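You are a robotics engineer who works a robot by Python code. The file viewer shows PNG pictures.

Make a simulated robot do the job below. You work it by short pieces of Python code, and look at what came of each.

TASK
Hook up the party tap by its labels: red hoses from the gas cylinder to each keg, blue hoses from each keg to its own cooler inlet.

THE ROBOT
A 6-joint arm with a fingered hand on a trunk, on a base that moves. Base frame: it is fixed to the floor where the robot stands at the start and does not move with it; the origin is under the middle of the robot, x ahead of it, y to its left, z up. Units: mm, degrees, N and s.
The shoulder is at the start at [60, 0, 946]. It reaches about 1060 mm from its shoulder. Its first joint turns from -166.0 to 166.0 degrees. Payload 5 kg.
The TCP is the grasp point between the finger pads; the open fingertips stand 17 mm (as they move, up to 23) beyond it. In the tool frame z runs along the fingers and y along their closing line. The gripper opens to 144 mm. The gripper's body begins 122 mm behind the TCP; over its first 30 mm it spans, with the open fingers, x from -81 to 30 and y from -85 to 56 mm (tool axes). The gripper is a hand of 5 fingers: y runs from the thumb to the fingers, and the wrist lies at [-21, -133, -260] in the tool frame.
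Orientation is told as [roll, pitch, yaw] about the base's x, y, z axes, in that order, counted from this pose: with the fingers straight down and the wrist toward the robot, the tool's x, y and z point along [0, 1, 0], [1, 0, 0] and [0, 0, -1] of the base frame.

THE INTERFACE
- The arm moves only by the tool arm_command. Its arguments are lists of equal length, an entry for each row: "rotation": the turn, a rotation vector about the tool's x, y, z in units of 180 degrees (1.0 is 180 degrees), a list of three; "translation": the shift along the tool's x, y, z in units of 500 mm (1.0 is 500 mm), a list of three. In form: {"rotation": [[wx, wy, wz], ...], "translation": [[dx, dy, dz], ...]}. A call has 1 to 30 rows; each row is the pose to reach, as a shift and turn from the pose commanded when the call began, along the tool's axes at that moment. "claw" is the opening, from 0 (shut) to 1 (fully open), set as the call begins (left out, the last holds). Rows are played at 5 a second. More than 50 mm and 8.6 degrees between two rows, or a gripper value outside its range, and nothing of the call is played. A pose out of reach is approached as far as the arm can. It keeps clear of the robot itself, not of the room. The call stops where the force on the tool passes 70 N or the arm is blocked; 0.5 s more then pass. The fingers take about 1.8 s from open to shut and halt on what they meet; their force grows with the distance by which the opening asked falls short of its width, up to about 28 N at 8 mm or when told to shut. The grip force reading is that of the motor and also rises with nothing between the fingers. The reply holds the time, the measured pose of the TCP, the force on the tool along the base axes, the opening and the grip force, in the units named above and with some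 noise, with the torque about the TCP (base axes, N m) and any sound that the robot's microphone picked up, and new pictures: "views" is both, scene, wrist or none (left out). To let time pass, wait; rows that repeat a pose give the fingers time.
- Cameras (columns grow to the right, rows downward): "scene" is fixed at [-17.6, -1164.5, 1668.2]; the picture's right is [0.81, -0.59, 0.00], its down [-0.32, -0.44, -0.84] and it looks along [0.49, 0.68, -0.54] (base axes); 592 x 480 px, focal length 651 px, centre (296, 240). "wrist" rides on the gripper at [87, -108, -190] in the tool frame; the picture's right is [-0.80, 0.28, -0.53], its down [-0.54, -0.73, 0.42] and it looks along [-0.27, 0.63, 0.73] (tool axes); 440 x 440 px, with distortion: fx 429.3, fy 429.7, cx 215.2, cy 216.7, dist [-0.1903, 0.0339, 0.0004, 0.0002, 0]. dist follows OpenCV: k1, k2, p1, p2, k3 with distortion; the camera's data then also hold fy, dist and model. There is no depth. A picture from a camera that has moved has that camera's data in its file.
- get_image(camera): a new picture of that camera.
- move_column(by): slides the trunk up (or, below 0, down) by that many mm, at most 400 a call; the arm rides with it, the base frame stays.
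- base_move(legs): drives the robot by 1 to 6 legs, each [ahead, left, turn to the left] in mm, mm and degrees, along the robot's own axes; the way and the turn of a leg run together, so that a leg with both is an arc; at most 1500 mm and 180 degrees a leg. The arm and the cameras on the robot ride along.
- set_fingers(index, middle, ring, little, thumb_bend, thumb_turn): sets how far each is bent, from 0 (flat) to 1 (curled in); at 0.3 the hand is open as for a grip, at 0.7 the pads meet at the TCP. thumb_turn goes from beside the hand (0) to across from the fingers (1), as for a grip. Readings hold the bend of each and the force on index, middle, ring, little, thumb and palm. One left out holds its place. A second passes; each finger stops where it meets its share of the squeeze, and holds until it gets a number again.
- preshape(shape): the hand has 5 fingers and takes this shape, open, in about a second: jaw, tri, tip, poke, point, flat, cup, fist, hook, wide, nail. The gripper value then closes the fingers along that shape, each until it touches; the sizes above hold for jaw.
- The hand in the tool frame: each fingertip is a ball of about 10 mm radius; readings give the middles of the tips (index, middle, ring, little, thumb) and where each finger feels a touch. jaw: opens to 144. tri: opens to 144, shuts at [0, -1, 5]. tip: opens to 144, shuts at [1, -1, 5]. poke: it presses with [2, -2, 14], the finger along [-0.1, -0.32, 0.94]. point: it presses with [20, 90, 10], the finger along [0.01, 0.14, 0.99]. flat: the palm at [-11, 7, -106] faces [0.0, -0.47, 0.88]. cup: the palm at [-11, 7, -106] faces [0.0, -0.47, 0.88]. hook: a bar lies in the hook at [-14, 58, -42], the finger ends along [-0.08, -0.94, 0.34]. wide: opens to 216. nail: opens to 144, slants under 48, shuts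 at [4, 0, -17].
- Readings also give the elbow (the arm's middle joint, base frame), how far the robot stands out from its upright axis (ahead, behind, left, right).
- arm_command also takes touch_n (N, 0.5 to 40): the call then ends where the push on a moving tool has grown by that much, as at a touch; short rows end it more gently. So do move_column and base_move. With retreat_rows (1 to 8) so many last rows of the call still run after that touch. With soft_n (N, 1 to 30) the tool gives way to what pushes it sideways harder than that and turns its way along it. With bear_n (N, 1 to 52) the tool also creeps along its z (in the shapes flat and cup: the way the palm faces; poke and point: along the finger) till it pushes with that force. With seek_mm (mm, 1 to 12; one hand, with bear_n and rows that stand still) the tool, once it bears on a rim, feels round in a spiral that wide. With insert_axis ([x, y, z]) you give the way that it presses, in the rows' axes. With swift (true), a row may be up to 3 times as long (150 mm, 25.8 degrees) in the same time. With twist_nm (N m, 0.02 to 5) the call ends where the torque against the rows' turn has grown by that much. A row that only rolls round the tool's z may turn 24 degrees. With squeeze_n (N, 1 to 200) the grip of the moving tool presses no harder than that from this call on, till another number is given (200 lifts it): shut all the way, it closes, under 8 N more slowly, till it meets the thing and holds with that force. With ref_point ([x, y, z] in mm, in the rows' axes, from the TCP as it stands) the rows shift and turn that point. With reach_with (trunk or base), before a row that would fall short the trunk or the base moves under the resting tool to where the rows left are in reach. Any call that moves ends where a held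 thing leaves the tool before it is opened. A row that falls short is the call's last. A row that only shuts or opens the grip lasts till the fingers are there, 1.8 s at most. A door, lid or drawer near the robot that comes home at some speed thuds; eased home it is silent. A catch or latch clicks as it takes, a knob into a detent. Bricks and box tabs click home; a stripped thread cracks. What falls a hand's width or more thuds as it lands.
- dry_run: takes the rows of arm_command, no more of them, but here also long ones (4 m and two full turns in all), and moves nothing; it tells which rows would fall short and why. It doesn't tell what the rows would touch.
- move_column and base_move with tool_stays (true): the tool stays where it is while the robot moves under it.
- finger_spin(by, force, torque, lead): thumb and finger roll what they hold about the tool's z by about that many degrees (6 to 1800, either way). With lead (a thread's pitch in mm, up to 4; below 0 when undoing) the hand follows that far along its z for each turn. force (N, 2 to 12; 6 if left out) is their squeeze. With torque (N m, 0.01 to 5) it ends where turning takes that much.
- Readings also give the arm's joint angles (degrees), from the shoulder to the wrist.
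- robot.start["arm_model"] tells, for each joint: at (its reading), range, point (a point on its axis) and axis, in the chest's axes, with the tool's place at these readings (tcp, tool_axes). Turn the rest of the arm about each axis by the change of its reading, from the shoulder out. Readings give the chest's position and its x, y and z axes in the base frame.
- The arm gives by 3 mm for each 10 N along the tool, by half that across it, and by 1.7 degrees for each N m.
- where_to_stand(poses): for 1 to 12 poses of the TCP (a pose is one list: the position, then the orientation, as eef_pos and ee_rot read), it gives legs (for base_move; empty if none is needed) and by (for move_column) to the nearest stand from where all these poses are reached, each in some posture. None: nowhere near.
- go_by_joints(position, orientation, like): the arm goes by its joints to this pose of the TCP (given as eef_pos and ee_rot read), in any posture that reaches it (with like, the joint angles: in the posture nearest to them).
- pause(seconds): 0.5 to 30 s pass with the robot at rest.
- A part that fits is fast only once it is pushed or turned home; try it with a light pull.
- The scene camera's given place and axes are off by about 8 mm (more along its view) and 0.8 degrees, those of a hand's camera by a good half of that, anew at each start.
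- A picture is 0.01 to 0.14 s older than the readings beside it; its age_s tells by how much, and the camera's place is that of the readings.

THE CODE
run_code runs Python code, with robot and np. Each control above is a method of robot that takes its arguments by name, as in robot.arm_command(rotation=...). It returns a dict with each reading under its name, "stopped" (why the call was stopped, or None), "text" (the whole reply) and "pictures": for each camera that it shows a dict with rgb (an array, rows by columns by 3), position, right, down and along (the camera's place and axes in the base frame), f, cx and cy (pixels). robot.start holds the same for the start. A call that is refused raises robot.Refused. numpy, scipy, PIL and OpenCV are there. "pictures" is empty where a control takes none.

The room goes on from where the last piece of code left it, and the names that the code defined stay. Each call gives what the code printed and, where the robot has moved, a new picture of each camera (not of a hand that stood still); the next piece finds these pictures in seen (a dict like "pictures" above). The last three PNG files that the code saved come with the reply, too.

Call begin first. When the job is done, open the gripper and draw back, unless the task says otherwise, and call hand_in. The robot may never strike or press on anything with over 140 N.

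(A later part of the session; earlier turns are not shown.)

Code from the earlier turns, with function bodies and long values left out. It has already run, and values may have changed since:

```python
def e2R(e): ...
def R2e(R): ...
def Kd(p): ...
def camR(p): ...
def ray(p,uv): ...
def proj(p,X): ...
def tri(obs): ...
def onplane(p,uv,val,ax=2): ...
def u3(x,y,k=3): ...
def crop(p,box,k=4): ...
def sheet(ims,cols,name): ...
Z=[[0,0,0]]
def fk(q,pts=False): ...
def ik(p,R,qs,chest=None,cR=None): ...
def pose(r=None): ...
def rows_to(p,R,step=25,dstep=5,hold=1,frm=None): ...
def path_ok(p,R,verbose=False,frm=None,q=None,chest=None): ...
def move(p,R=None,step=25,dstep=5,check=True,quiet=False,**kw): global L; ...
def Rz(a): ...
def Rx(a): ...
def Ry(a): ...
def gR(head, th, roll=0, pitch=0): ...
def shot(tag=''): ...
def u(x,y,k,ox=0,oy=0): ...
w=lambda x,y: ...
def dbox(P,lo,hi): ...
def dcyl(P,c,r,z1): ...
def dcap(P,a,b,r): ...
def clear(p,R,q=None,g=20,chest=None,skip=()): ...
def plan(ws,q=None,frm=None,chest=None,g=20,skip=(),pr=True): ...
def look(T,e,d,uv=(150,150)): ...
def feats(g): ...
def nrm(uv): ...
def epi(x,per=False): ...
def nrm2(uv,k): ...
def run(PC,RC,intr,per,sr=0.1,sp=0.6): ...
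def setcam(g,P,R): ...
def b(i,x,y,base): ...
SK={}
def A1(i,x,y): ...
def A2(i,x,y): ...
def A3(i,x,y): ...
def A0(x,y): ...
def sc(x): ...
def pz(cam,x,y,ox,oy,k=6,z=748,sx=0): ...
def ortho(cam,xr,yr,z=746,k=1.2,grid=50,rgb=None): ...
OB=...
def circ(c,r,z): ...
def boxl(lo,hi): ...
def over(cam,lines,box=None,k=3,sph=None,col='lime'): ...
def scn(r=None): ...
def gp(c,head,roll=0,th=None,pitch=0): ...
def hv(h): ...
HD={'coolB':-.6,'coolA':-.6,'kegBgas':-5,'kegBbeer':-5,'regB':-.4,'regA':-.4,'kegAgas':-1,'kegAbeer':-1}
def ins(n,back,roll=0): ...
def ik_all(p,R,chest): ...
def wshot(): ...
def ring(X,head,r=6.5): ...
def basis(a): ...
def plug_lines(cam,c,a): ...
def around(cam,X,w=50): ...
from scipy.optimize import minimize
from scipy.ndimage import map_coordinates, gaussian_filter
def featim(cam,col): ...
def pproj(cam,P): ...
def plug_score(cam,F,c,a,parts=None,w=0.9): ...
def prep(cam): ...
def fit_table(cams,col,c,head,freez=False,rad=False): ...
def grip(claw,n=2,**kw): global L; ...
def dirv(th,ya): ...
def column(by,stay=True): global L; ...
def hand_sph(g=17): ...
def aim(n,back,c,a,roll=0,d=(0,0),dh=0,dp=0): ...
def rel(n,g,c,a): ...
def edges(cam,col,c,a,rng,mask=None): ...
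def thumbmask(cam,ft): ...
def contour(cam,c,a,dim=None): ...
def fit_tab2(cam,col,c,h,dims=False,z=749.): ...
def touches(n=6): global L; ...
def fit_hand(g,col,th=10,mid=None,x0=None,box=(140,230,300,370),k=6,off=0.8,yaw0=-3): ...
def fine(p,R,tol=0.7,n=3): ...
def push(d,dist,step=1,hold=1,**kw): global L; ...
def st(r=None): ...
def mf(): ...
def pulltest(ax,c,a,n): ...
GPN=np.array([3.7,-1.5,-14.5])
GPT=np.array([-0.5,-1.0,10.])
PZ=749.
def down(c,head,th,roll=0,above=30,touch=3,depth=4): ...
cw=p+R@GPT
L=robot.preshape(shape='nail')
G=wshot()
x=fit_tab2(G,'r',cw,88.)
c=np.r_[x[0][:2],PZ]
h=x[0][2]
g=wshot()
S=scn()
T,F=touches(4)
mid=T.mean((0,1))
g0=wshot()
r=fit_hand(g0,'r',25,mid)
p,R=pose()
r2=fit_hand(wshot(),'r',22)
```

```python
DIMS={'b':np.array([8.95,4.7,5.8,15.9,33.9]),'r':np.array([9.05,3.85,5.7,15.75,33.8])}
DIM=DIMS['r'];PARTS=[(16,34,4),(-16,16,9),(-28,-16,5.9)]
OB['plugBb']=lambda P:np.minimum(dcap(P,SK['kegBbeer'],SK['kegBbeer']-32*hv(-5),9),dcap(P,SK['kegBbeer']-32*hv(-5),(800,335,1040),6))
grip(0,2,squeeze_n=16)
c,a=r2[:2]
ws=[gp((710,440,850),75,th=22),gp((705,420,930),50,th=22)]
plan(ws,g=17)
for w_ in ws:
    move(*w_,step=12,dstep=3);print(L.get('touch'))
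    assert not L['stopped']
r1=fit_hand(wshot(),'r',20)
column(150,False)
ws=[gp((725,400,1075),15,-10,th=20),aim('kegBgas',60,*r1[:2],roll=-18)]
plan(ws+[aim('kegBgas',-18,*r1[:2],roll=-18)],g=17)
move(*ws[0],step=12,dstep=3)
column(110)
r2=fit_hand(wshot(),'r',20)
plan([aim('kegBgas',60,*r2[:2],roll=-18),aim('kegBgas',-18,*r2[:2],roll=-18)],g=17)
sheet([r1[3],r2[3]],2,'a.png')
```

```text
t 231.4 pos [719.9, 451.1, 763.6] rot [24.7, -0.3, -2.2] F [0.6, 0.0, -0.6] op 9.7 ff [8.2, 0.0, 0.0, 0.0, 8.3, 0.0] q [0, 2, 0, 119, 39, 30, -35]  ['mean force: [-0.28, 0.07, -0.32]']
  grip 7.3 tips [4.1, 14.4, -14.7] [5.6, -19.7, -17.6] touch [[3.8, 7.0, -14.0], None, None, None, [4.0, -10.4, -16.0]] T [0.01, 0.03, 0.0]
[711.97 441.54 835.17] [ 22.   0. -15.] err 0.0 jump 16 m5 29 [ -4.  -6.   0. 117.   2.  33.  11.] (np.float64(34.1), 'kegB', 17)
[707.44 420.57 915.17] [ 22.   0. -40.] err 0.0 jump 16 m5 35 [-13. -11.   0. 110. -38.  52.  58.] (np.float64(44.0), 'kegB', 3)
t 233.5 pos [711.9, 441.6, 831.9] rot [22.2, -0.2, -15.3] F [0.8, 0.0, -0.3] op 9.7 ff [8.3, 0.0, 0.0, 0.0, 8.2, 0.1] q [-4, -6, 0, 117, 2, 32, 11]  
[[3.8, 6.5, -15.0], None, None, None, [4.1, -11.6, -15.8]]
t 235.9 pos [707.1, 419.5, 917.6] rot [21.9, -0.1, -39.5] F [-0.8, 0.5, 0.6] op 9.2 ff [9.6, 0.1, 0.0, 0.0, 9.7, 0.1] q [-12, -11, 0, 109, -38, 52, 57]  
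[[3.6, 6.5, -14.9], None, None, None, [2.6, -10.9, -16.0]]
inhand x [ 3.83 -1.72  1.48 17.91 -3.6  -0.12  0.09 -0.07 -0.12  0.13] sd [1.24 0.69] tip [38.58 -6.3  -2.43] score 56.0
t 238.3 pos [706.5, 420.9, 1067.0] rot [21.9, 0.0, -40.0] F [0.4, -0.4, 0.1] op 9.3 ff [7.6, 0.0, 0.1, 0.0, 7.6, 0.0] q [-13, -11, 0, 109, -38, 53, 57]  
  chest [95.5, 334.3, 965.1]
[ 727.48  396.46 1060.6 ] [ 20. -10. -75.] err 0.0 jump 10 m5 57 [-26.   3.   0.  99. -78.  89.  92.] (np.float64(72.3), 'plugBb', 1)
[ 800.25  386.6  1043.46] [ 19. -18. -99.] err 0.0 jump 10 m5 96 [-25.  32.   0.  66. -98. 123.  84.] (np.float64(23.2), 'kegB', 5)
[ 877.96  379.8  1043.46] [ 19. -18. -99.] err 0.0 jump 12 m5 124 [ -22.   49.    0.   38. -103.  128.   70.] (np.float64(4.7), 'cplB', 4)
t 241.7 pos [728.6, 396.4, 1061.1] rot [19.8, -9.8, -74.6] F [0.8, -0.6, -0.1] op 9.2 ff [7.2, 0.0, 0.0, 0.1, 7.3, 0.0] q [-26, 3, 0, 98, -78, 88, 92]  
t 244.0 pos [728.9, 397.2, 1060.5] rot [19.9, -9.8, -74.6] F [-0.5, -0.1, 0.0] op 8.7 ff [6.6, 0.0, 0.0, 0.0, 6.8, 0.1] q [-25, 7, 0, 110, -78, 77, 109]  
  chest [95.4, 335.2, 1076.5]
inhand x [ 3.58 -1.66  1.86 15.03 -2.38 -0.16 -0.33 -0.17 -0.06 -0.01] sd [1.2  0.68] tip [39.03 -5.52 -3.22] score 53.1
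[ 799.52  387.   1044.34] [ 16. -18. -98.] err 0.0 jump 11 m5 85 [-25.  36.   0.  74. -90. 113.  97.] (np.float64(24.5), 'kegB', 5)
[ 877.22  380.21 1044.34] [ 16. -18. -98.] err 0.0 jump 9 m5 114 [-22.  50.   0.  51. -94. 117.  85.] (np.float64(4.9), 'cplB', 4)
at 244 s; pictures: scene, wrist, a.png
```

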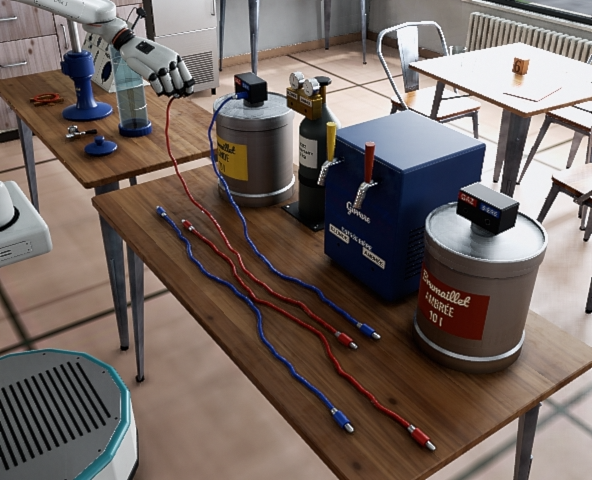

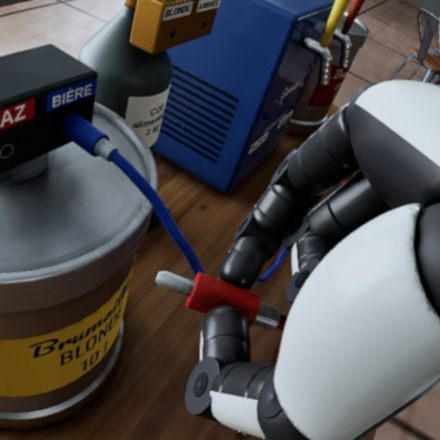

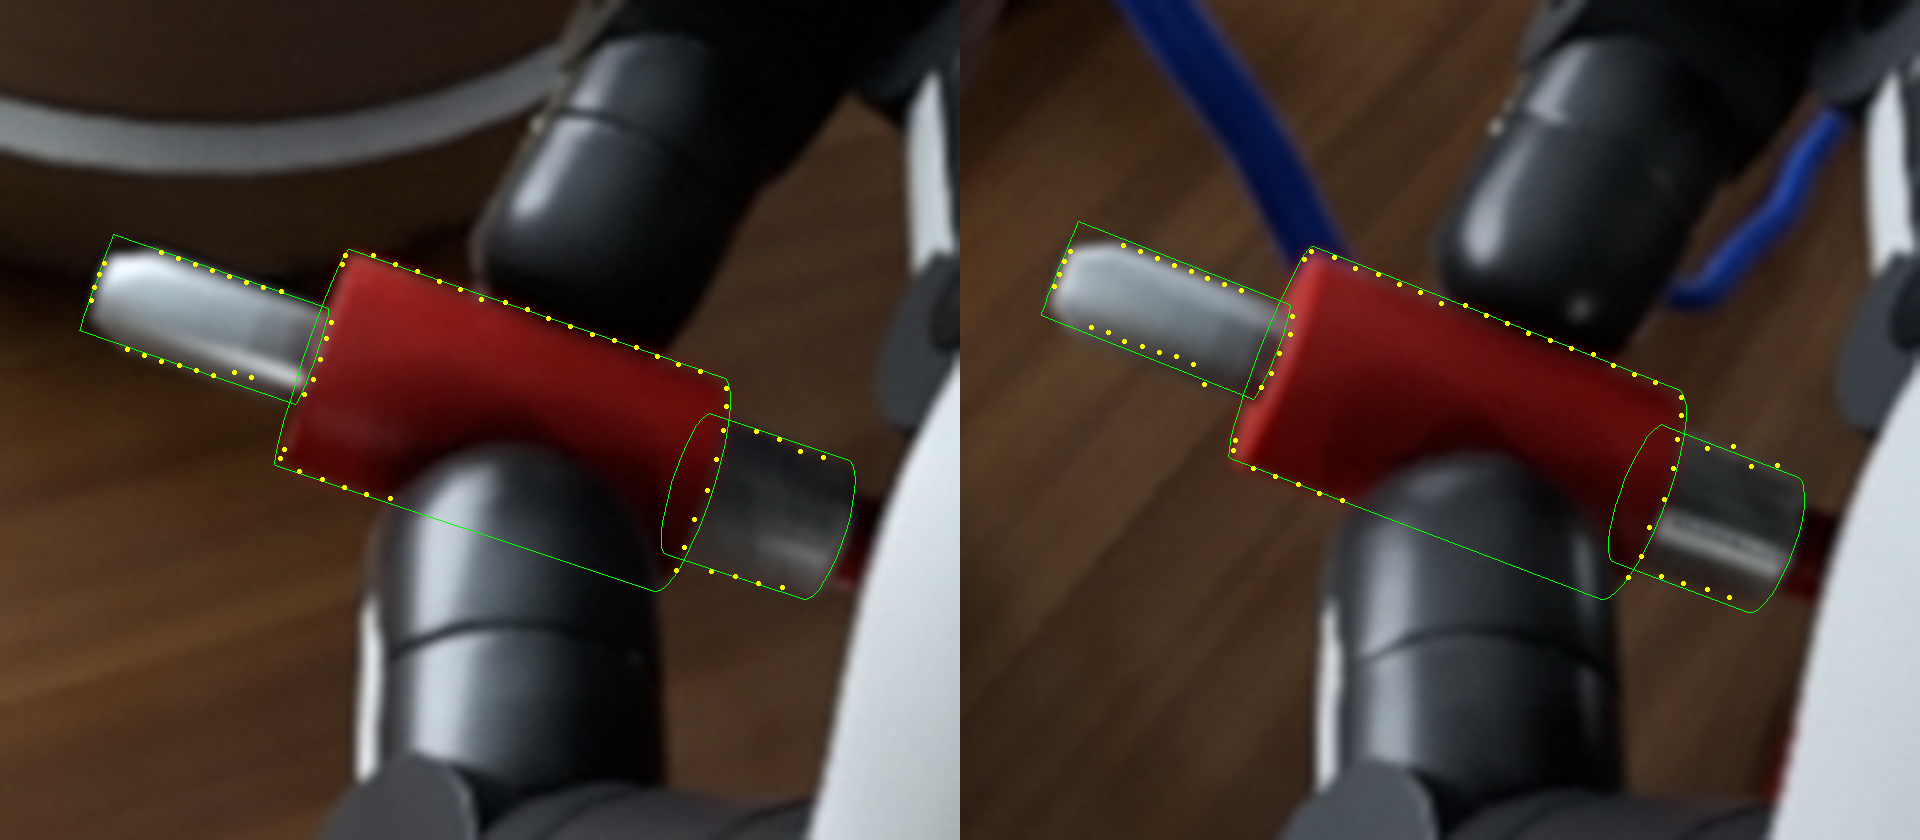

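```python
grip(0,3,squeeze_n=200)
def ringview(g,n,w=30,k=12,r=6):
    im=over(g,[ring(SK[n],HD[n],r)],around(g,SK[n],w),k);return im.point(lambda v:int(255*(v/255)**.6))
def fit_ring(g,n,ref=None):
    prep(g);I=np.sqrt(g['rgb'].astype(float));ax=hv(HD[n]);lat=np.array([-ax[1],ax[0],0]);up=np.array([0,0,1.])
    t=np.linspace(0,2*np.pi,24,endpoint=False)[:,None];C=lat*np.cos(t)+up*np.sin(t);Y=I.mean(2)
    def S(X,r): uv=pproj(g,X+r*C);return map_coordinates(Y,[uv[:,1],uv[:,0]],order=1,mode='nearest')
    rr=4.3 if ('gas' in n or 'reg' in n) else 5.2
    def f(d):
        X=SK[n]+lat*d[0]+up*d[1]
        if 'reg' in n: return (S(X,rr-1.2)-S(X,rr+1.2)).mean()
        return (S(X,rr-1.3)+(S(X,rr+2.6) if 'keg' in n else S(X,rr-1.3))-2*S(X,rr+.7)).mean()
    best=min(((f((a,b)),a,b) for a in np.arange(-6,6.1,.5) for b in np.arange(-6,6.1,.5)))
    s=minimize(f,best[1:],method='Nelder-Mead',options=dict(xatol=.02,fatol=1e-4));X=SK[n]+lat*s.x[0]+up*s.x[1]
    print(' ring offset left/up',s.x,'score',round(s.fun,2))
    im=over(g,[ring(X,HD[n],7)],around(g,SK[n],30),10).point(lambda v:int(255*(v/255)**.6))
    return X,im
ims=[];VS=[]
for back,roll,dp in((75,-10,-12),(75,-18,0),(45,-18,0)):
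    move(*aim('kegBgas',back,*r2[:2],roll=roll,dp=dp),step=12,dstep=3)
    g=wshot();r=fit_hand(g,'r',15);rel('kegBgas',g,*r[:2])
    print(proj(g,SK['kegBgas']))
    X,im=fit_ring(g,'kegBgas');ims.append(im);VS.append((g,proj(g,X)))
sheet(ims,3,'a.png');r[3].save('b.png')
```

```text
t 244.7 pos [728.9, 397.2, 1060.7] rot [19.9, -9.8, -74.6] F [-0.2, -0.5, -0.8] op 9.3 ff [10.8, 0.0, 0.1, 0.0, 11.2, 0.0] q [-25, 7, 0, 110, -78, 77, 109]  ['mean force: [0.11, -0.06, -0.07]']
  grip 13.1 tips [5.0, 12.9, -14.9] [4.7, -18.9, -19.1] touch [[4.2, 5.7, -14.0], None, None, None, [3.7, -10.8, -15.4]] T [0.01, -0.02, -0.01]
t 247.0 pos [787.1, 388.6, 1036.0] rot [27.7, -9.2, -99.7] F [-0.3, -0.8, -0.9] op 7.7 ff [11.9, 0.0, 0.0, 0.1, 12.9, 0.1] q [-25, 26, 0, 90, -83, 95, 121]  
inhand x [ 3.17 -0.96  1.94 13.69 -4.61 -0.22 -0.19 -0.07 -0.12 -0.09] sd [1.17 0.64] tip [39.43 -6.5  -3.09] score 53.0
 tip depth -76.4 left -0.1 up -0.5 | axis left 2.3 up 13.1 deg
[  9.07 236.9 ]
 ring offset left/up [ 0.7  -1.77] score -5.87
t 249.1 pos [785.3, 388.4, 1045.0] rot [15.9, -17.8, -97.7] F [-0.3, -0.7, 0.0] op 7.8 ff [10.3, 0.0, 0.0, 0.1, 10.5, 0.0] q [-25, 34, 0, 78, -90, 112, 98]  
inhand x [ 3.31 -0.67  1.65 10.72 -1.2  -0.33  0.07  0.09 -0.   -0.15] sd [1.23 0.7 ] tip [39.55 -3.85 -2.94] score 54.9
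 tip depth -74.0 left -1.7 up 0.9 | axis left 0.1 up 4.6 deg
[ 11.69 215.9 ]
 ring offset left/up [ 1.   -1.24] score -3.5
t 250.2 pos [814.7, 385.7, 1044.5] rot [15.7, -18.3, -97.3] F [-0.7, 0.2, -0.3] op 7.8 ff [10.4, 0.0, 0.0, 0.0, 10.5, 0.0] q [-24, 38, 0, 71, -91, 113, 95]  
inhand x [ 3.14 -1.25  1.89 13.28 -0.35 -0.49 -0.1  -0.02 -0.08 -0.02] sd [1.26 0.71] tip [39.11 -3.52 -1.78] score 53.4
 tip depth -44.7 left -1.9 up -1.5 | axis left -1.2 up 2.2 deg
[ 68.55 236.11]
 ring offset left/up [ 0.95 -1.05] score -1.13
at 250 s; pictures: scene, wrist, a.png, b.png
```

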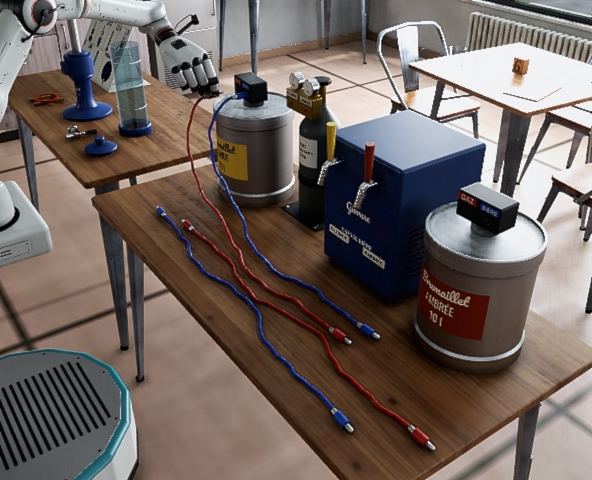

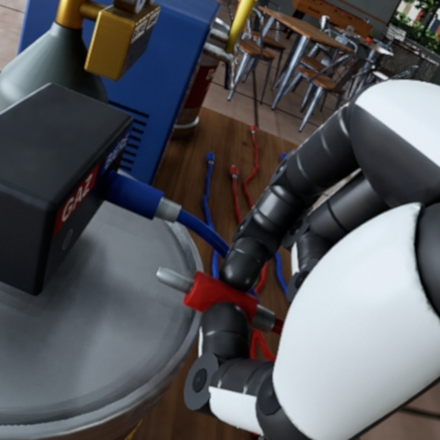

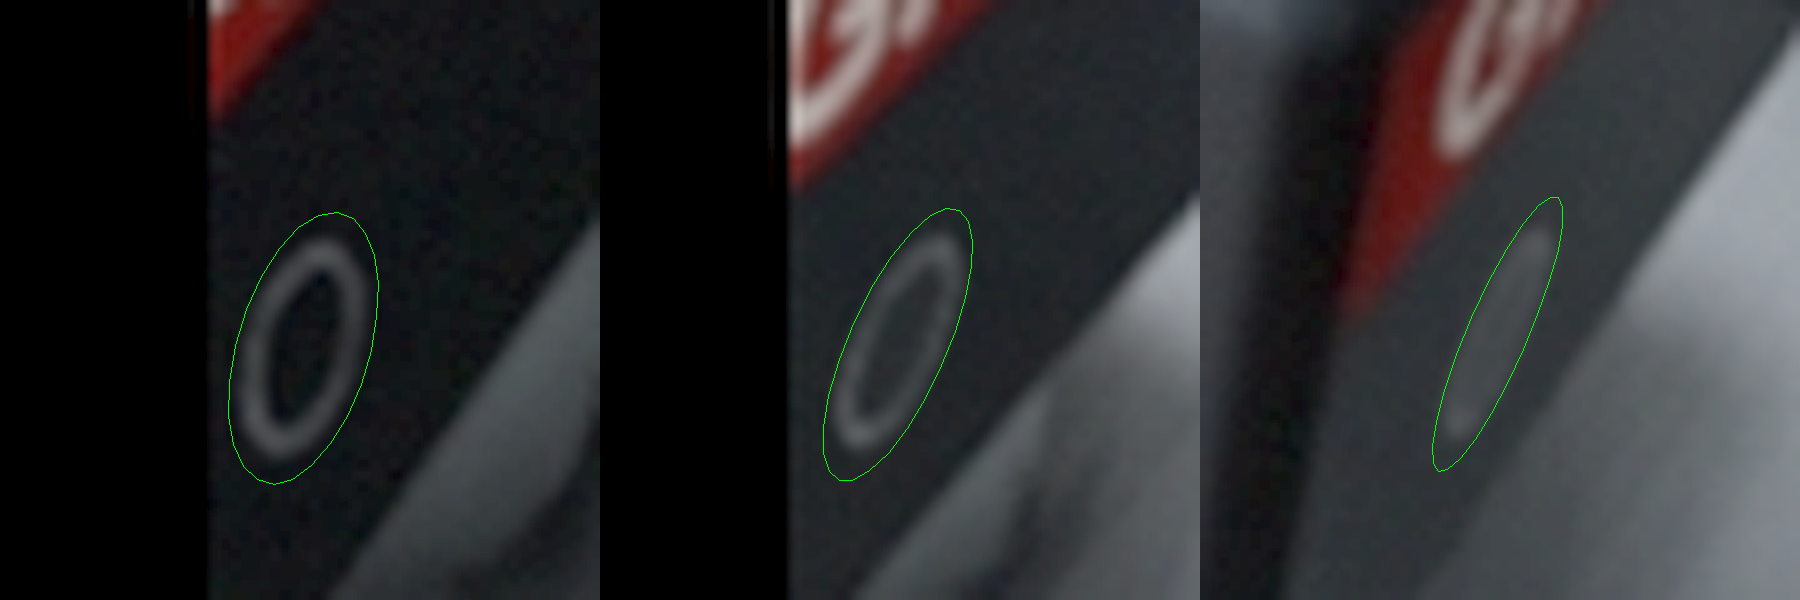

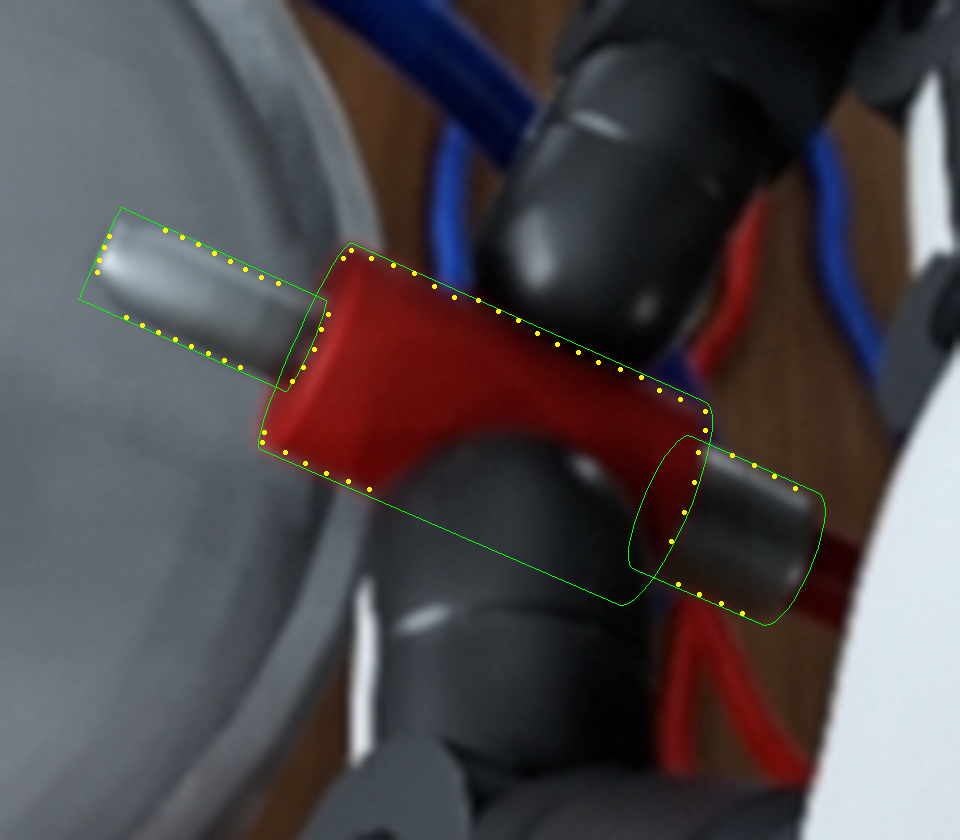

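```python
SK0={k:v.copy() for k,v in SK.items()}
def latv(n): ax=hv(HD[n]);return np.array([-ax[1],ax[0],0])
SK['kegBgas']=SK0['kegBgas']+latv('kegBgas')*1.0+[0,0,-1.1]
def relq(n,g,c,a):
    p,R=g['tcp'];t=p+R@(c+34*a)-SK[n];return np.array([t@hv(HD[n]),t@latv(n),t[2]])
def shift(v,**kw):
    v=np.array(v,float);d=np.linalg.norm(v);global L
    R=pose()[1];n=int(np.ceil(d/3));ks=list(np.arange(1,n+1)/n)+[1]
    L=robot.arm_command(rotation=Z*len(ks),translation=[(R.T@v*k/500).tolist() for k in ks],**kw)
def lineup(n,c,a,roll,back=5,d=(0,0),**kw):
    move(*aim(n,back+3,c,a,roll,d,**kw),step=8,quiet=True)
    es=[]
    for i in range(3):
        g=wshot();e=relq(n,g,c,a)-[-back,d[0],d[1]]
        if i and np.linalg.norm(e[1:])<.7: break
        shift(-(hv(HD[n])*e[0]+(latv(n)*e[1]+[0,0,e[2]])*(1 if i==0 else .7)))
    g=wshot();rel(n,g,c,a);return g
def feel(n,c,a,dist=13):
    push(hv(HD[n]),dist,step=.7,touch_n=3)
    g=wshot();e=rel(n,g,c,a);print('  ',L.get('touch'));return g,e
def home(n,c,a,fmax=28):
    ax=hv(HD[n]);snap=False
    for i in range(14):
        push(ax,2.2,step=.75,hold=3,touch_n=12);f=mf()
        print('   rel',relq(n,wshot(),c,a))
        if snap: return True
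        if 'snap' in L['text'] or 'click' in L['text']: snap=True
        if f@ax<-fmax or L['opening']<2.5: break
    return snap
a=dirv(12,-0.8);c=np.array([39.3,-3.7,-2.4])-34*a
g=lineup('kegBgas',c,a,-18)
r=fit_hand(g,'r',12)
g2,e=feel('kegBgas',c,a)
sheet([over(g,[ring(SK['kegBgas'],-5)],(110,220,290,360),5),over(g2,[ring(SK['kegBgas'],-5)],(110,220,290,360),5)],2,'a.png')
```

```text
tip depth -5.6 left -0.5 up 1.0 | axis left -0.1 up 0.2 deg
inhand x [ 2.57 -1.38  1.81 12.83 -0.54 -0.69  0.01  0.08 -0.23  0.05] sd [1.34 0.78] tip [38.65 -3.72 -1.97] score 48.8
t 258.0 pos [864.9, 383.1, 1045.2] rot [12.5, -18.0, -96.1] F [-0.6, -1.3, 0.0] op 5.6 ff [17.9, 0.1, 0.0, 0.1, 16.7, 0.0] q [-22, 49, 0, 52, -94, 119, 81] STOP: stopped in row 19: the force on the tool changed by as much as was ask 
 tip depth 6.5 left -0.5 up -0.3 | axis left -0.2 up 0.3 deg
   [[0.6, 5.1, -9.3], None, None, None, [1.4, -8.3, -9.4]]
at 258 s; pictures: scene, wrist, a.png
```

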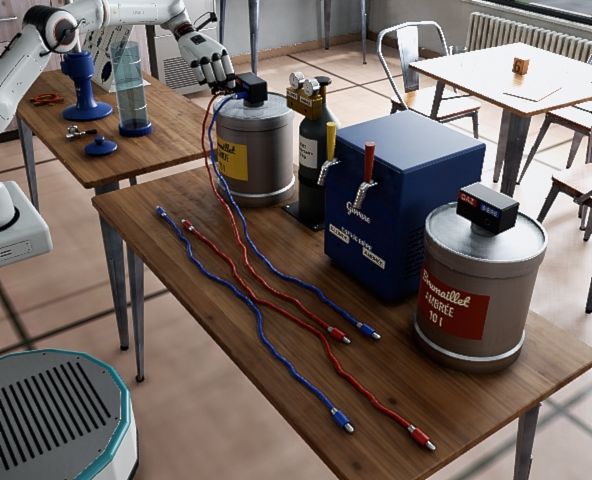

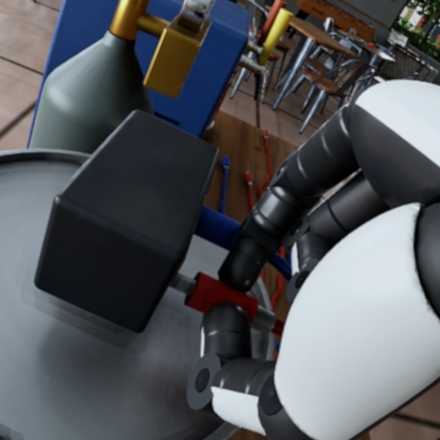

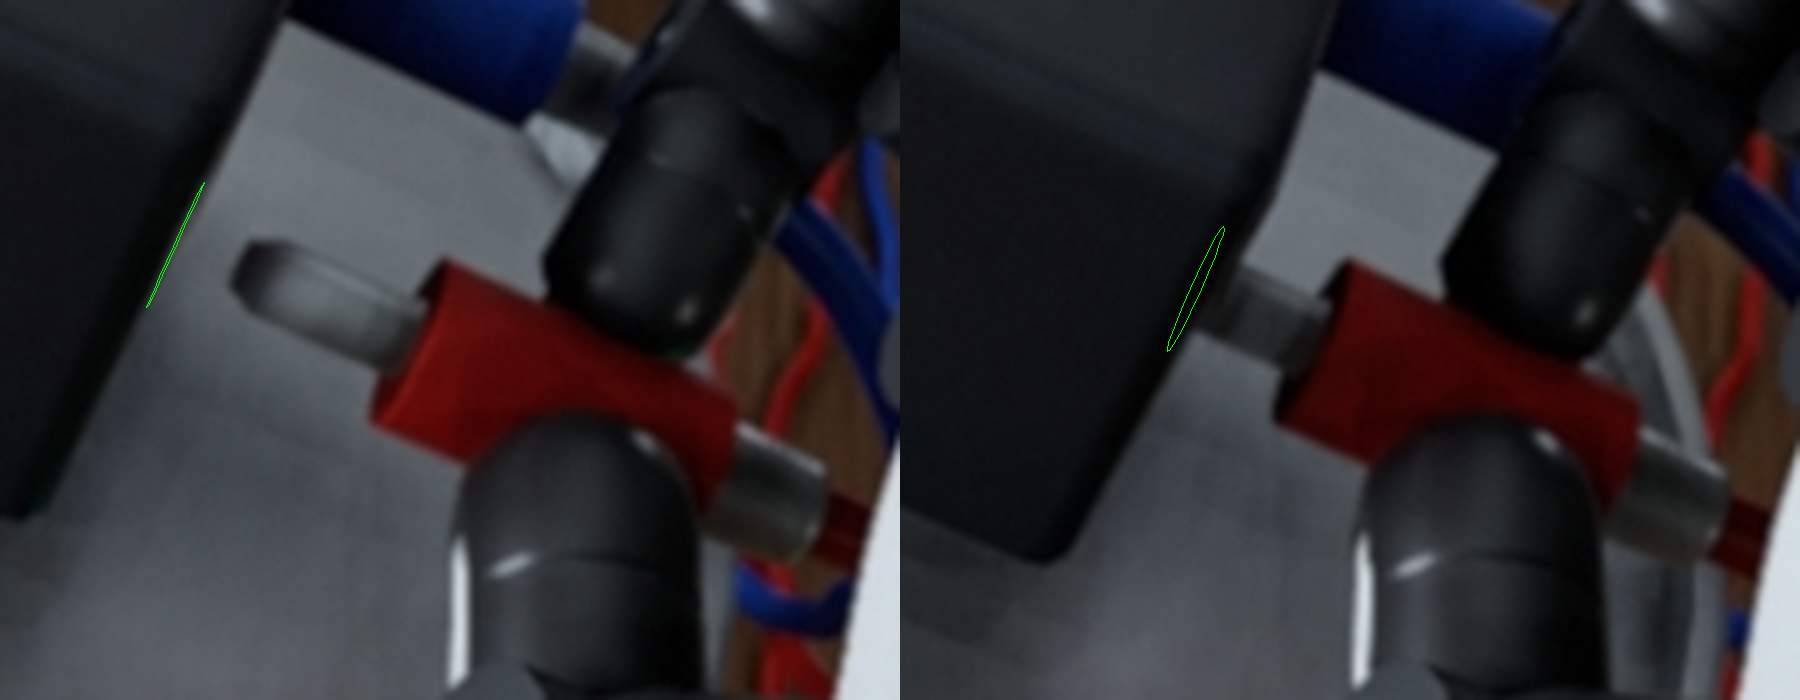

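```python
def pulltest(n,c,a):
    ax=hv(HD[n])
    for i in range(12):
        f=mf()@ax
        if f>4: break
        push(-ax,2.5 if f<-6 else 1.2,step=.8,hold=3)
        if 'heard' in L['text']: break
    f=mf()@ax;g=wshot();e=rel(n,g,c,a)
    push(ax,1.5,step=.8,hold=3)
    return f,e
ok=home('kegBgas',c,a);print('snap',ok)
if ok:
    print(pulltest('kegBgas',c,a))
    grip(0.2,4)
    p,R=pose();move(p+R@[0,0,-25]+[-5,0,15],R,step=8,touch_n=8)
    p,R=pose();move(p+[-85,0,20],Ry(-12)@Rx(8)@R,step=15)
    g=wshot();cc=SK['kegBgas']-16*hv(-5)
    over(g,plug_lines(g,cc,hv(-5)),around(g,cc,75),6).save('a.png')
```

```text
t 259.7 pos [866.4, 384.3, 1045.7] rot [12.4, -18.0, -96.0] F [-0.7, 1.0, -0.6] op 6.5 ff [13.0, 0.0, 0.0, 0.0, 14.1, 0.0] q [-22, 49, 0, 51, -94, 120, 81]  ['mean force: [-0.05, 0.36, 0.29]']
   rel [ 7.99  1.04 -0.13]
t 261.4 pos [870.0, 382.9, 1046.4] rot [12.3, -18.0, -96.0] F [2.1, 1.0, -0.7] op 4.8 ff [29.0, 0.0, 0.0, 0.1, 28.8, 0.0] q [-22, 50, 0, 50, -95, 120, 80]  ['mean force: [-1.46, 0.02, 0.5]']
   rel [10.78  0.07  0.17]
t 262.9 pos [870.2, 383.4, 1046.4] rot [12.4, -18.0, -95.9] F [-4.2, 0.8, 0.1] op 5.0 ff [26.7, 0.1, 0.0, 0.1, 28.0, 0.1] q [-22, 50, 0, 49, -95, 120, 80]  ['mean force: [-4.5, 1.6, 0.22]']
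   rel [10.95  0.66  0.16]
t 264.2 pos [872.5, 382.6, 1046.0] rot [12.4, -18.0, -95.9] F [-5.5, 1.8, 0.1] op 5.0 ff [26.4, 0.0, 0.0, 0.0, 28.0, 0.0] q [-22, 51, 0, 48, -95, 120, 80]  ['mean force: [-5.4, 2.06, -0.2]']
   rel [14.49  0.06  0.05]
t 265.6 pos [874.5, 384.1, 1045.7] rot [12.5, -18.1, -96.0] F [-9.7, 0.0, 0.3] op 5.1 ff [26.7, 0.0, 0.0, 0.0, 26.3, 0.0] q [-22, 51, 0, 48, -95, 120, 79]  ['mean force: [-9.68, 0.91, 1.24]']
   rel [15.39  1.37 -0.23]
t 267.1 pos [875.4, 384.0, 1046.1] rot [12.5, -17.9, -96.0] F [-11.7, 0.4, 1.0] op 5.1 ff [26.3, 0.0, 0.0, 0.0, 26.1, 0.1] q [-22, 52, 0, 47, -95, 121, 79]  ['mean force: [-11.51, 0.71, 0.57]']
   rel [16.4   1.07  0.74]
t 268.4 pos [877.4, 382.5, 1045.2] rot [12.6, -17.9, -96.1] F [-17.4, 0.7, 2.3] op 5.1 ff [26.9, 0.0, 0.0, 0.1, 26.5, 0.0] q [-22, 52, 0, 46, -95, 121, 78]  ['mean force: [-16.93, 1.01, 2.54]']
   rel [18.27 -0.01  0.45]
t 269.9 pos [880.3, 382.3, 1046.6] rot [12.6, -17.9, -96.1] F [-11.9, 2.0, 1.6] op 5.1 ff [26.5, 0.0, 0.0, 0.1, 26.8, 0.0] q [-21, 53, 0, 45, -96, 121, 78]  ['mean force: [-12.51, 0.93, 1.89]', 'heard: snap']
   rel [21.15  0.4   1.2 ]
t 271.2 pos [881.9, 381.8, 1046.8] rot [12.6, -17.8, -96.3] F [-14.8, 2.4, 2.6] op 5.0 ff [27.3, 0.1, 0.0, 0.0, 26.6, 0.1] q [-21, 53, 0, 44, -96, 122, 77]  ['mean force: [-16.21, 1.14, 2.28]']
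   rel [22.65 -0.07  1.24]
snap True
t 272.7 pos [881.6, 381.7, 1046.9] rot [12.6, -17.9, -96.2] F [-7.7, 1.4, 1.8] op 5.0 ff [27.3, 0.1, 0.0, 0.1, 26.7, 0.1] q [-21, 53, 0, 44, -96, 122, 77]  ['mean force: [-7.45, 0.9, 2.28]']
t 274.2 pos [881.1, 383.7, 1046.2] rot [12.4, -18.0, -95.9] F [1.9, 2.1, 1.7] op 5.4 ff [28.6, 0.0, 0.0, 0.1, 28.1, 0.0] q [-21, 52, 0, 45, -96, 121, 78]  ['mean force: [0.76, 0.88, 1.53]']
t 275.3 pos [880.9, 383.5, 1046.1] rot [12.4, -18.1, -95.8] F [5.4, 3.6, 2.4] op 5.4 ff [28.2, 0.1, 0.0, 0.1, 28.9, 0.0] q [-21, 52, 0, 46, -96, 121, 78]  ['mean force: [5.91, 2.5, 2.34]']
 tip depth 21.1 left 1.4 up 0.6 | axis left 0.1 up 0.2 deg
t 276.4 pos [880.9, 383.6, 1045.9] rot [12.5, -18.1, -95.8] F [2.9, 1.2, 4.5] op 5.4 ff [29.0, 0.0, 0.1, 0.1, 28.2, 0.0] q [-22, 52, 0, 46, -96, 121, 78]  ['mean force: [3.95, 1.28, 3.7]']
(np.float64(5.669621308853071), array([21.13,  1.35,  0.61]))
t 279.4 pos [880.9, 383.2, 1045.9] rot [12.3, -18.0, -96.0] F [0.9, -0.1, 0.5] op 28.7 ff [0.0, 0.1, 0.1, 0.0, 0.1, 0.1] q [-21, 53, 0, 45, -96, 121, 78]  ['mean force: [-0.14, 0.52, 0.06]']
  grip 0.1 tips [3.4, 24.7, -14.7] [3.4, -26.0, -16.6] touch None T [-0.04, -0.03, -0.01]
t 281.4 pos [869.7, 389.9, 1083.2] rot [12.3, -18.0, -95.9] F [0.1, 0.1, 0.2] op 28.7 ff [0.0, 0.0, 0.0, 0.0, 0.0, 0.1] q [-22, 51, 0, 43, -99, 126, 72]  
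t 283.2 pos [784.0, 389.1, 1103.1] rot [23.4, -8.9, -97.4] F [0.1, -0.1, -0.6] op 28.7 ff [0.0, 0.0, 0.0, 0.0, 0.0, 0.0] q [-24, 23, 0, 83, -83, 103, 105]
at 283 s; pictures: scene, wrist, a.png
```

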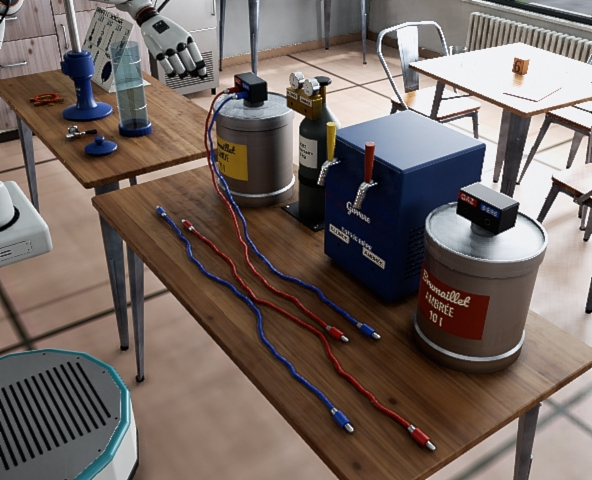

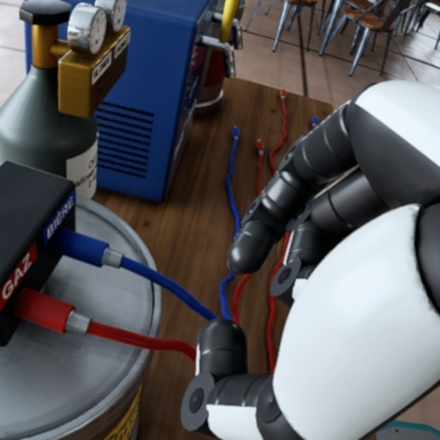

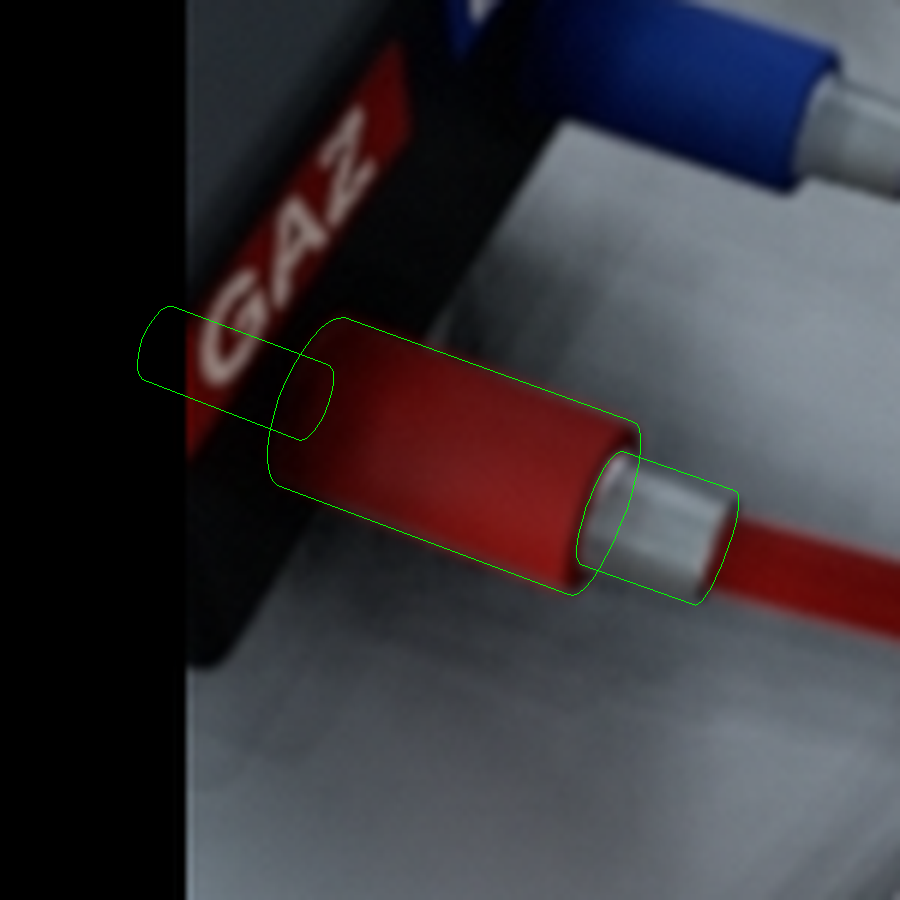

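```python
OB['plugBg']=lambda P:np.minimum(dcap(P,SK['kegBgas'],SK['kegBgas']-32*hv(-5),9),dcap(P,SK['kegBgas']-32*hv(-5),(800,390,1040),6))
OB['hangB']=lambda P:np.minimum(dcap(P,(795,385,1030),(740,250,760),15),dcap(P,(795,330,1030),(770,220,760),15))
GP=GPT
ws=[gp((660,380,1130),30,th=15),gp((600,330,1100),90,th=10)]
plan(ws,g=28)
for w_ in ws: move(*w_,step=30,dstep=6)
S=scn();ortho(S,(400,1050),(-820,620),k=1.3).save('b.png')
for ch in [(96,0,820),(96,-100,820),(96,-200,820),(96,-100,900),(20,-100,820)]:
    print(ch)
    for n,pr in [('tip0',gp((705,-330,749),90,th=0)),('tip80',gp((690,-230,749),170,th=0)),('nail',gp((690,-230,725),-10,th=22)),('cool',gp(SK['coolB']-[20,0,24],0,-10,th=22))]:
        print('  ',n,[np.round(q).tolist() for q in ik_all(*pr,ch) if q[5]>0])
```

```text
[ 658.68  378.08 1139.79] [ 15.   0. -60.] err 0.0 jump 8 m5 72 [-18. -12.   0. 113. -58.  72.  76.] (np.float64(79.7), 'hangB', 4)
[ 601.    328.76 1109.93] [10.  0. -0.] err 0.0 jump 16 m5 45 [ 13. -20.   0. 124.  10.  51. -36.] (np.float64(146.6), 'hangB', 1)
t 285.6 pos [660.4, 379.5, 1140.1] rot [15.2, 0.1, -60.2] F [0.8, 0.4, 0.0] op 28.7 ff [0.1, 0.0, 0.1, 0.0, 0.0, 0.1] q [-18, -11, 0, 113, -58, 72, 77]  
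t 288.3 pos [600.5, 328.1, 1110.1] rot [10.2, -0.2, -0.1] F [-0.3, -0.1, -0.3] op 28.7 ff [0.0, 0.1, 0.1, 0.0, 0.0, 0.0] q [13, -21, 0, 124, 10, 51, -36]  
(96, 0, 820)
   tip0 [[40.0, 19.0, 0.0, 94.0, 22.0, 50.0, -74.0]]
   tip80 [[34.0, 36.0, 0.0, 69.0, -4.0, 113.0, -155.0]]
   nail [[10.0, 7.0, 0.0, 117.0, -69.0, 56.0, 117.0]]
   cool [[-5.0, 24.0, 0.0, 89.0, -78.0, 73.0, 106.0]]
(96, -100, 820)
   tip0 [[31.0, 10.0, 0.0, 106.0, 21.0, 42.0, -63.0]]
   tip80 [[26.0, 27.0, 0.0, 83.0, 4.0, 101.0, -146.0]]
   nail [[-3.0, 6.0, 0.0, 118.0, -70.0, 66.0, 122.0]]
   cool [[-14.0, 27.0, 0.0, 85.0, -79.0, 83.0, 107.0]]
(96, -200, 820)
   tip0 [[20.0, 3.0, 0.0, 114.0, 16.0, 35.0, -47.0]]
   tip80 [[17.0, 21.0, 0.0, 91.0, 11.0, 92.0, -136.0]]
   nail [[-15.0, 9.0, 0.0, 115.0, -69.0, 77.0, 126.0]]
   cool [[-23.0, 32.0, 0.0, 77.0, -81.0, 94.0, 106.0]]
(96, -100, 900)
   tip0 [[31.0, 16.0, 0.0, 111.0, 34.0, 32.0, -73.0]]
   tip80 [[26.0, 31.0, 0.0, 88.0, 9.0, 91.0, -147.0]]
   nail [[-3.0, 14.0, 0.0, 122.0, -74.0, 59.0, 136.0]]
   cool [[-14.0, 31.0, 0.0, 90.0, -80.0, 77.0, 118.0]]
(20, -100, 820)
   tip0 [[27.0, 20.0, 0.0, 92.0, 16.0, 43.0, -56.0]]
   tip80 [[24.0, 39.0, 0.0, 63.0, 2.0, 107.0, -142.0]]
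   nail [[-2.0, 17.0, 0.0, 104.0, -69.0, 69.0, 118.0]]
   cool [[-13.0, 40.0, 0.0, 65.0, -79.0, 87.0, 99.0]]
at 288 s; pictures: scene, wrist, b.png
```

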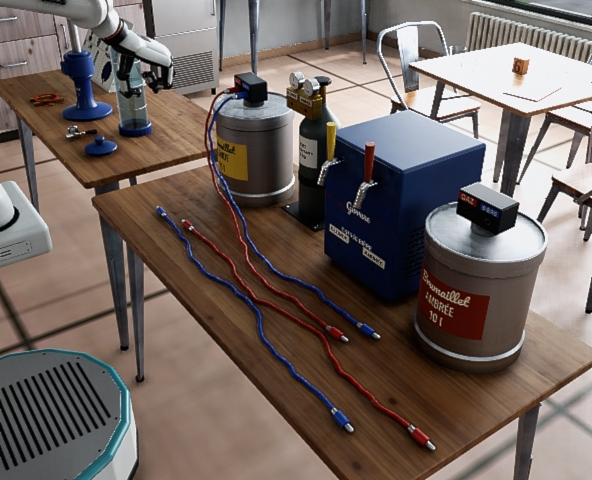

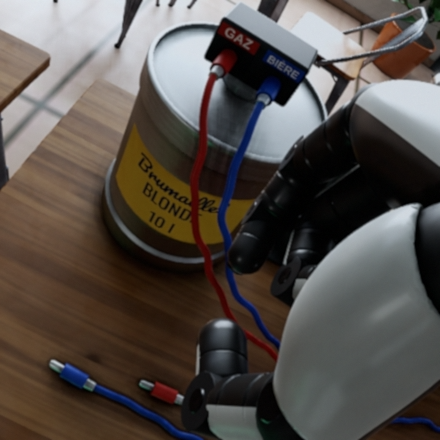

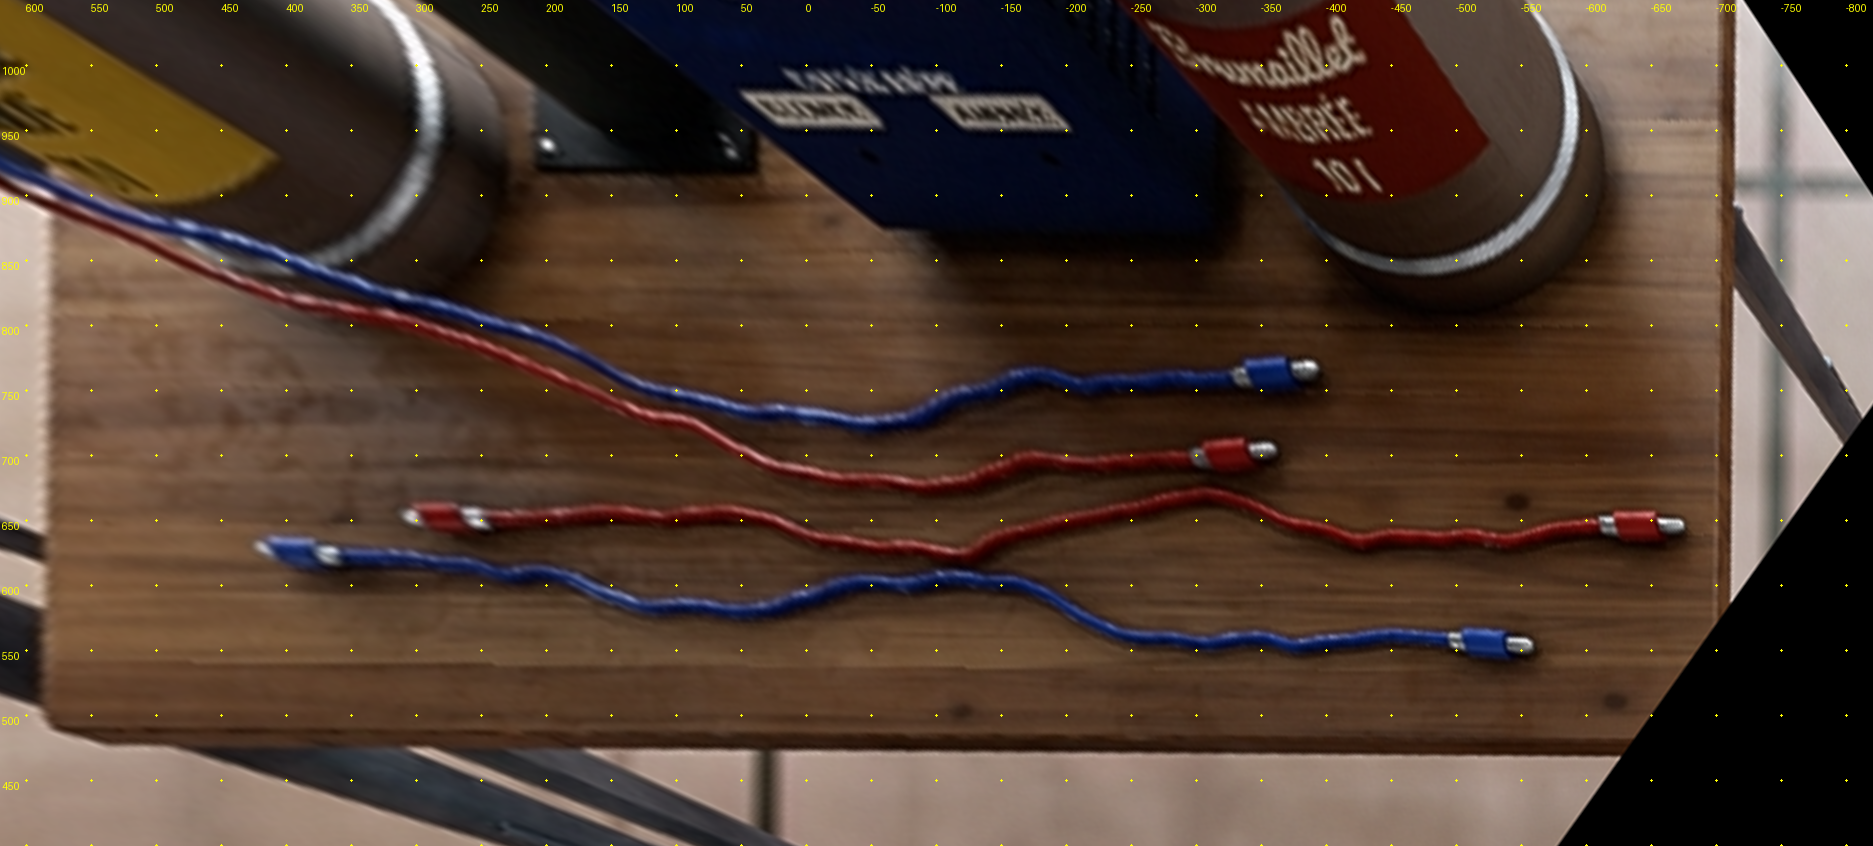

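```python
L=robot.base_move(legs=[[0,-435,0]]);st();print(L['robot x, y, heading'])
column(-230,False)
L=robot.preshape(shape='tip');grip(0.2,4)
ws=[gp((650,-370,850),90,th=0)]
plan(ws,g=26)
move(*ws[0])
G=wshot();DIM=DIMS['r']
x=fit_tab2(G,'r',np.array([702,-326.]),-87.);print(x)
DIM=DIMS['b'];x4=fit_tab2(G,'b',np.array([763,-358.]),-87.);print(x4)
over(G,plug_lines(G,np.r_[x[0][:2],749],hv(x[0][2]))+plug_lines(G,np.r_[x4[0][:2],749],hv(x4[0][2])),k=3).save('a.png')
```

```text
t 291.0 pos [599.4, -91.9, 1110.4] rot [10.2, -0.1, 0.1] F [-0.3, 0.8, 0.5] op 28.7 ff [0.2, 0.0, 0.0, 0.1, 0.0, 0.0] q [13, -21, 0, 124, 10, 51, -35]  
[92.6, -87.2, 0.1]
t 294.3 pos [598.5, -92.1, 881.0] rot [10.2, -0.2, 0.1] F [-0.6, -0.6, 0.3] op 28.7 ff [0.1, 0.0, 0.0, 0.0, 0.0, 0.1] q [13, -21, 0, 124, 10, 50, -35]  
  chest [93.0, -89.1, 848.6]
t 298.1 pos [597.1, -92.4, 880.6] rot [10.2, -0.1, 0.1] F [0.4, -0.7, 0.3] op 27.5 ff [0.1, 0.1, 0.0, 0.1, 0.0, 0.0] q [13, -21, 0, 125, 10, 50, -35]  ['mean force: [-0.06, 0.01, 0.0]']
  grip 0.2 tips [0.7, 23.5, 6.2] [-0.2, -25.3, 3.1] touch None T [-0.02, 0.01, 0.01]
[ 651.  -369.5  860. ] [ 0.  0. -0.] err 0.0 jump 6 m5 51 [ 40.   5.   0. 101.  16.  56. -70.] (np.float64(104.7), 'kegA', 15)
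t 301.7 pos [654.3, -368.1, 859.3] rot [0.0, 0.0, 0.1] F [-0.4, -0.5, -0.5] op 28.1 ff [0.0, 0.0, 0.1, 0.0, 0.1, 0.1] q [39, 5, 0, 101, 16, 56, -70]  
(array([ 698.45, -332.18,  -83.55]), array([ 9.05,  3.85,  5.7 , 15.75, 33.8 ]), 75)
(array([ 760.46, -363.73,  -84.37]), array([ 8.95,  4.7 ,  5.8 , 15.9 , 33.9 ]), 77)
at 302 s; pictures: scene, wrist, a.png
```

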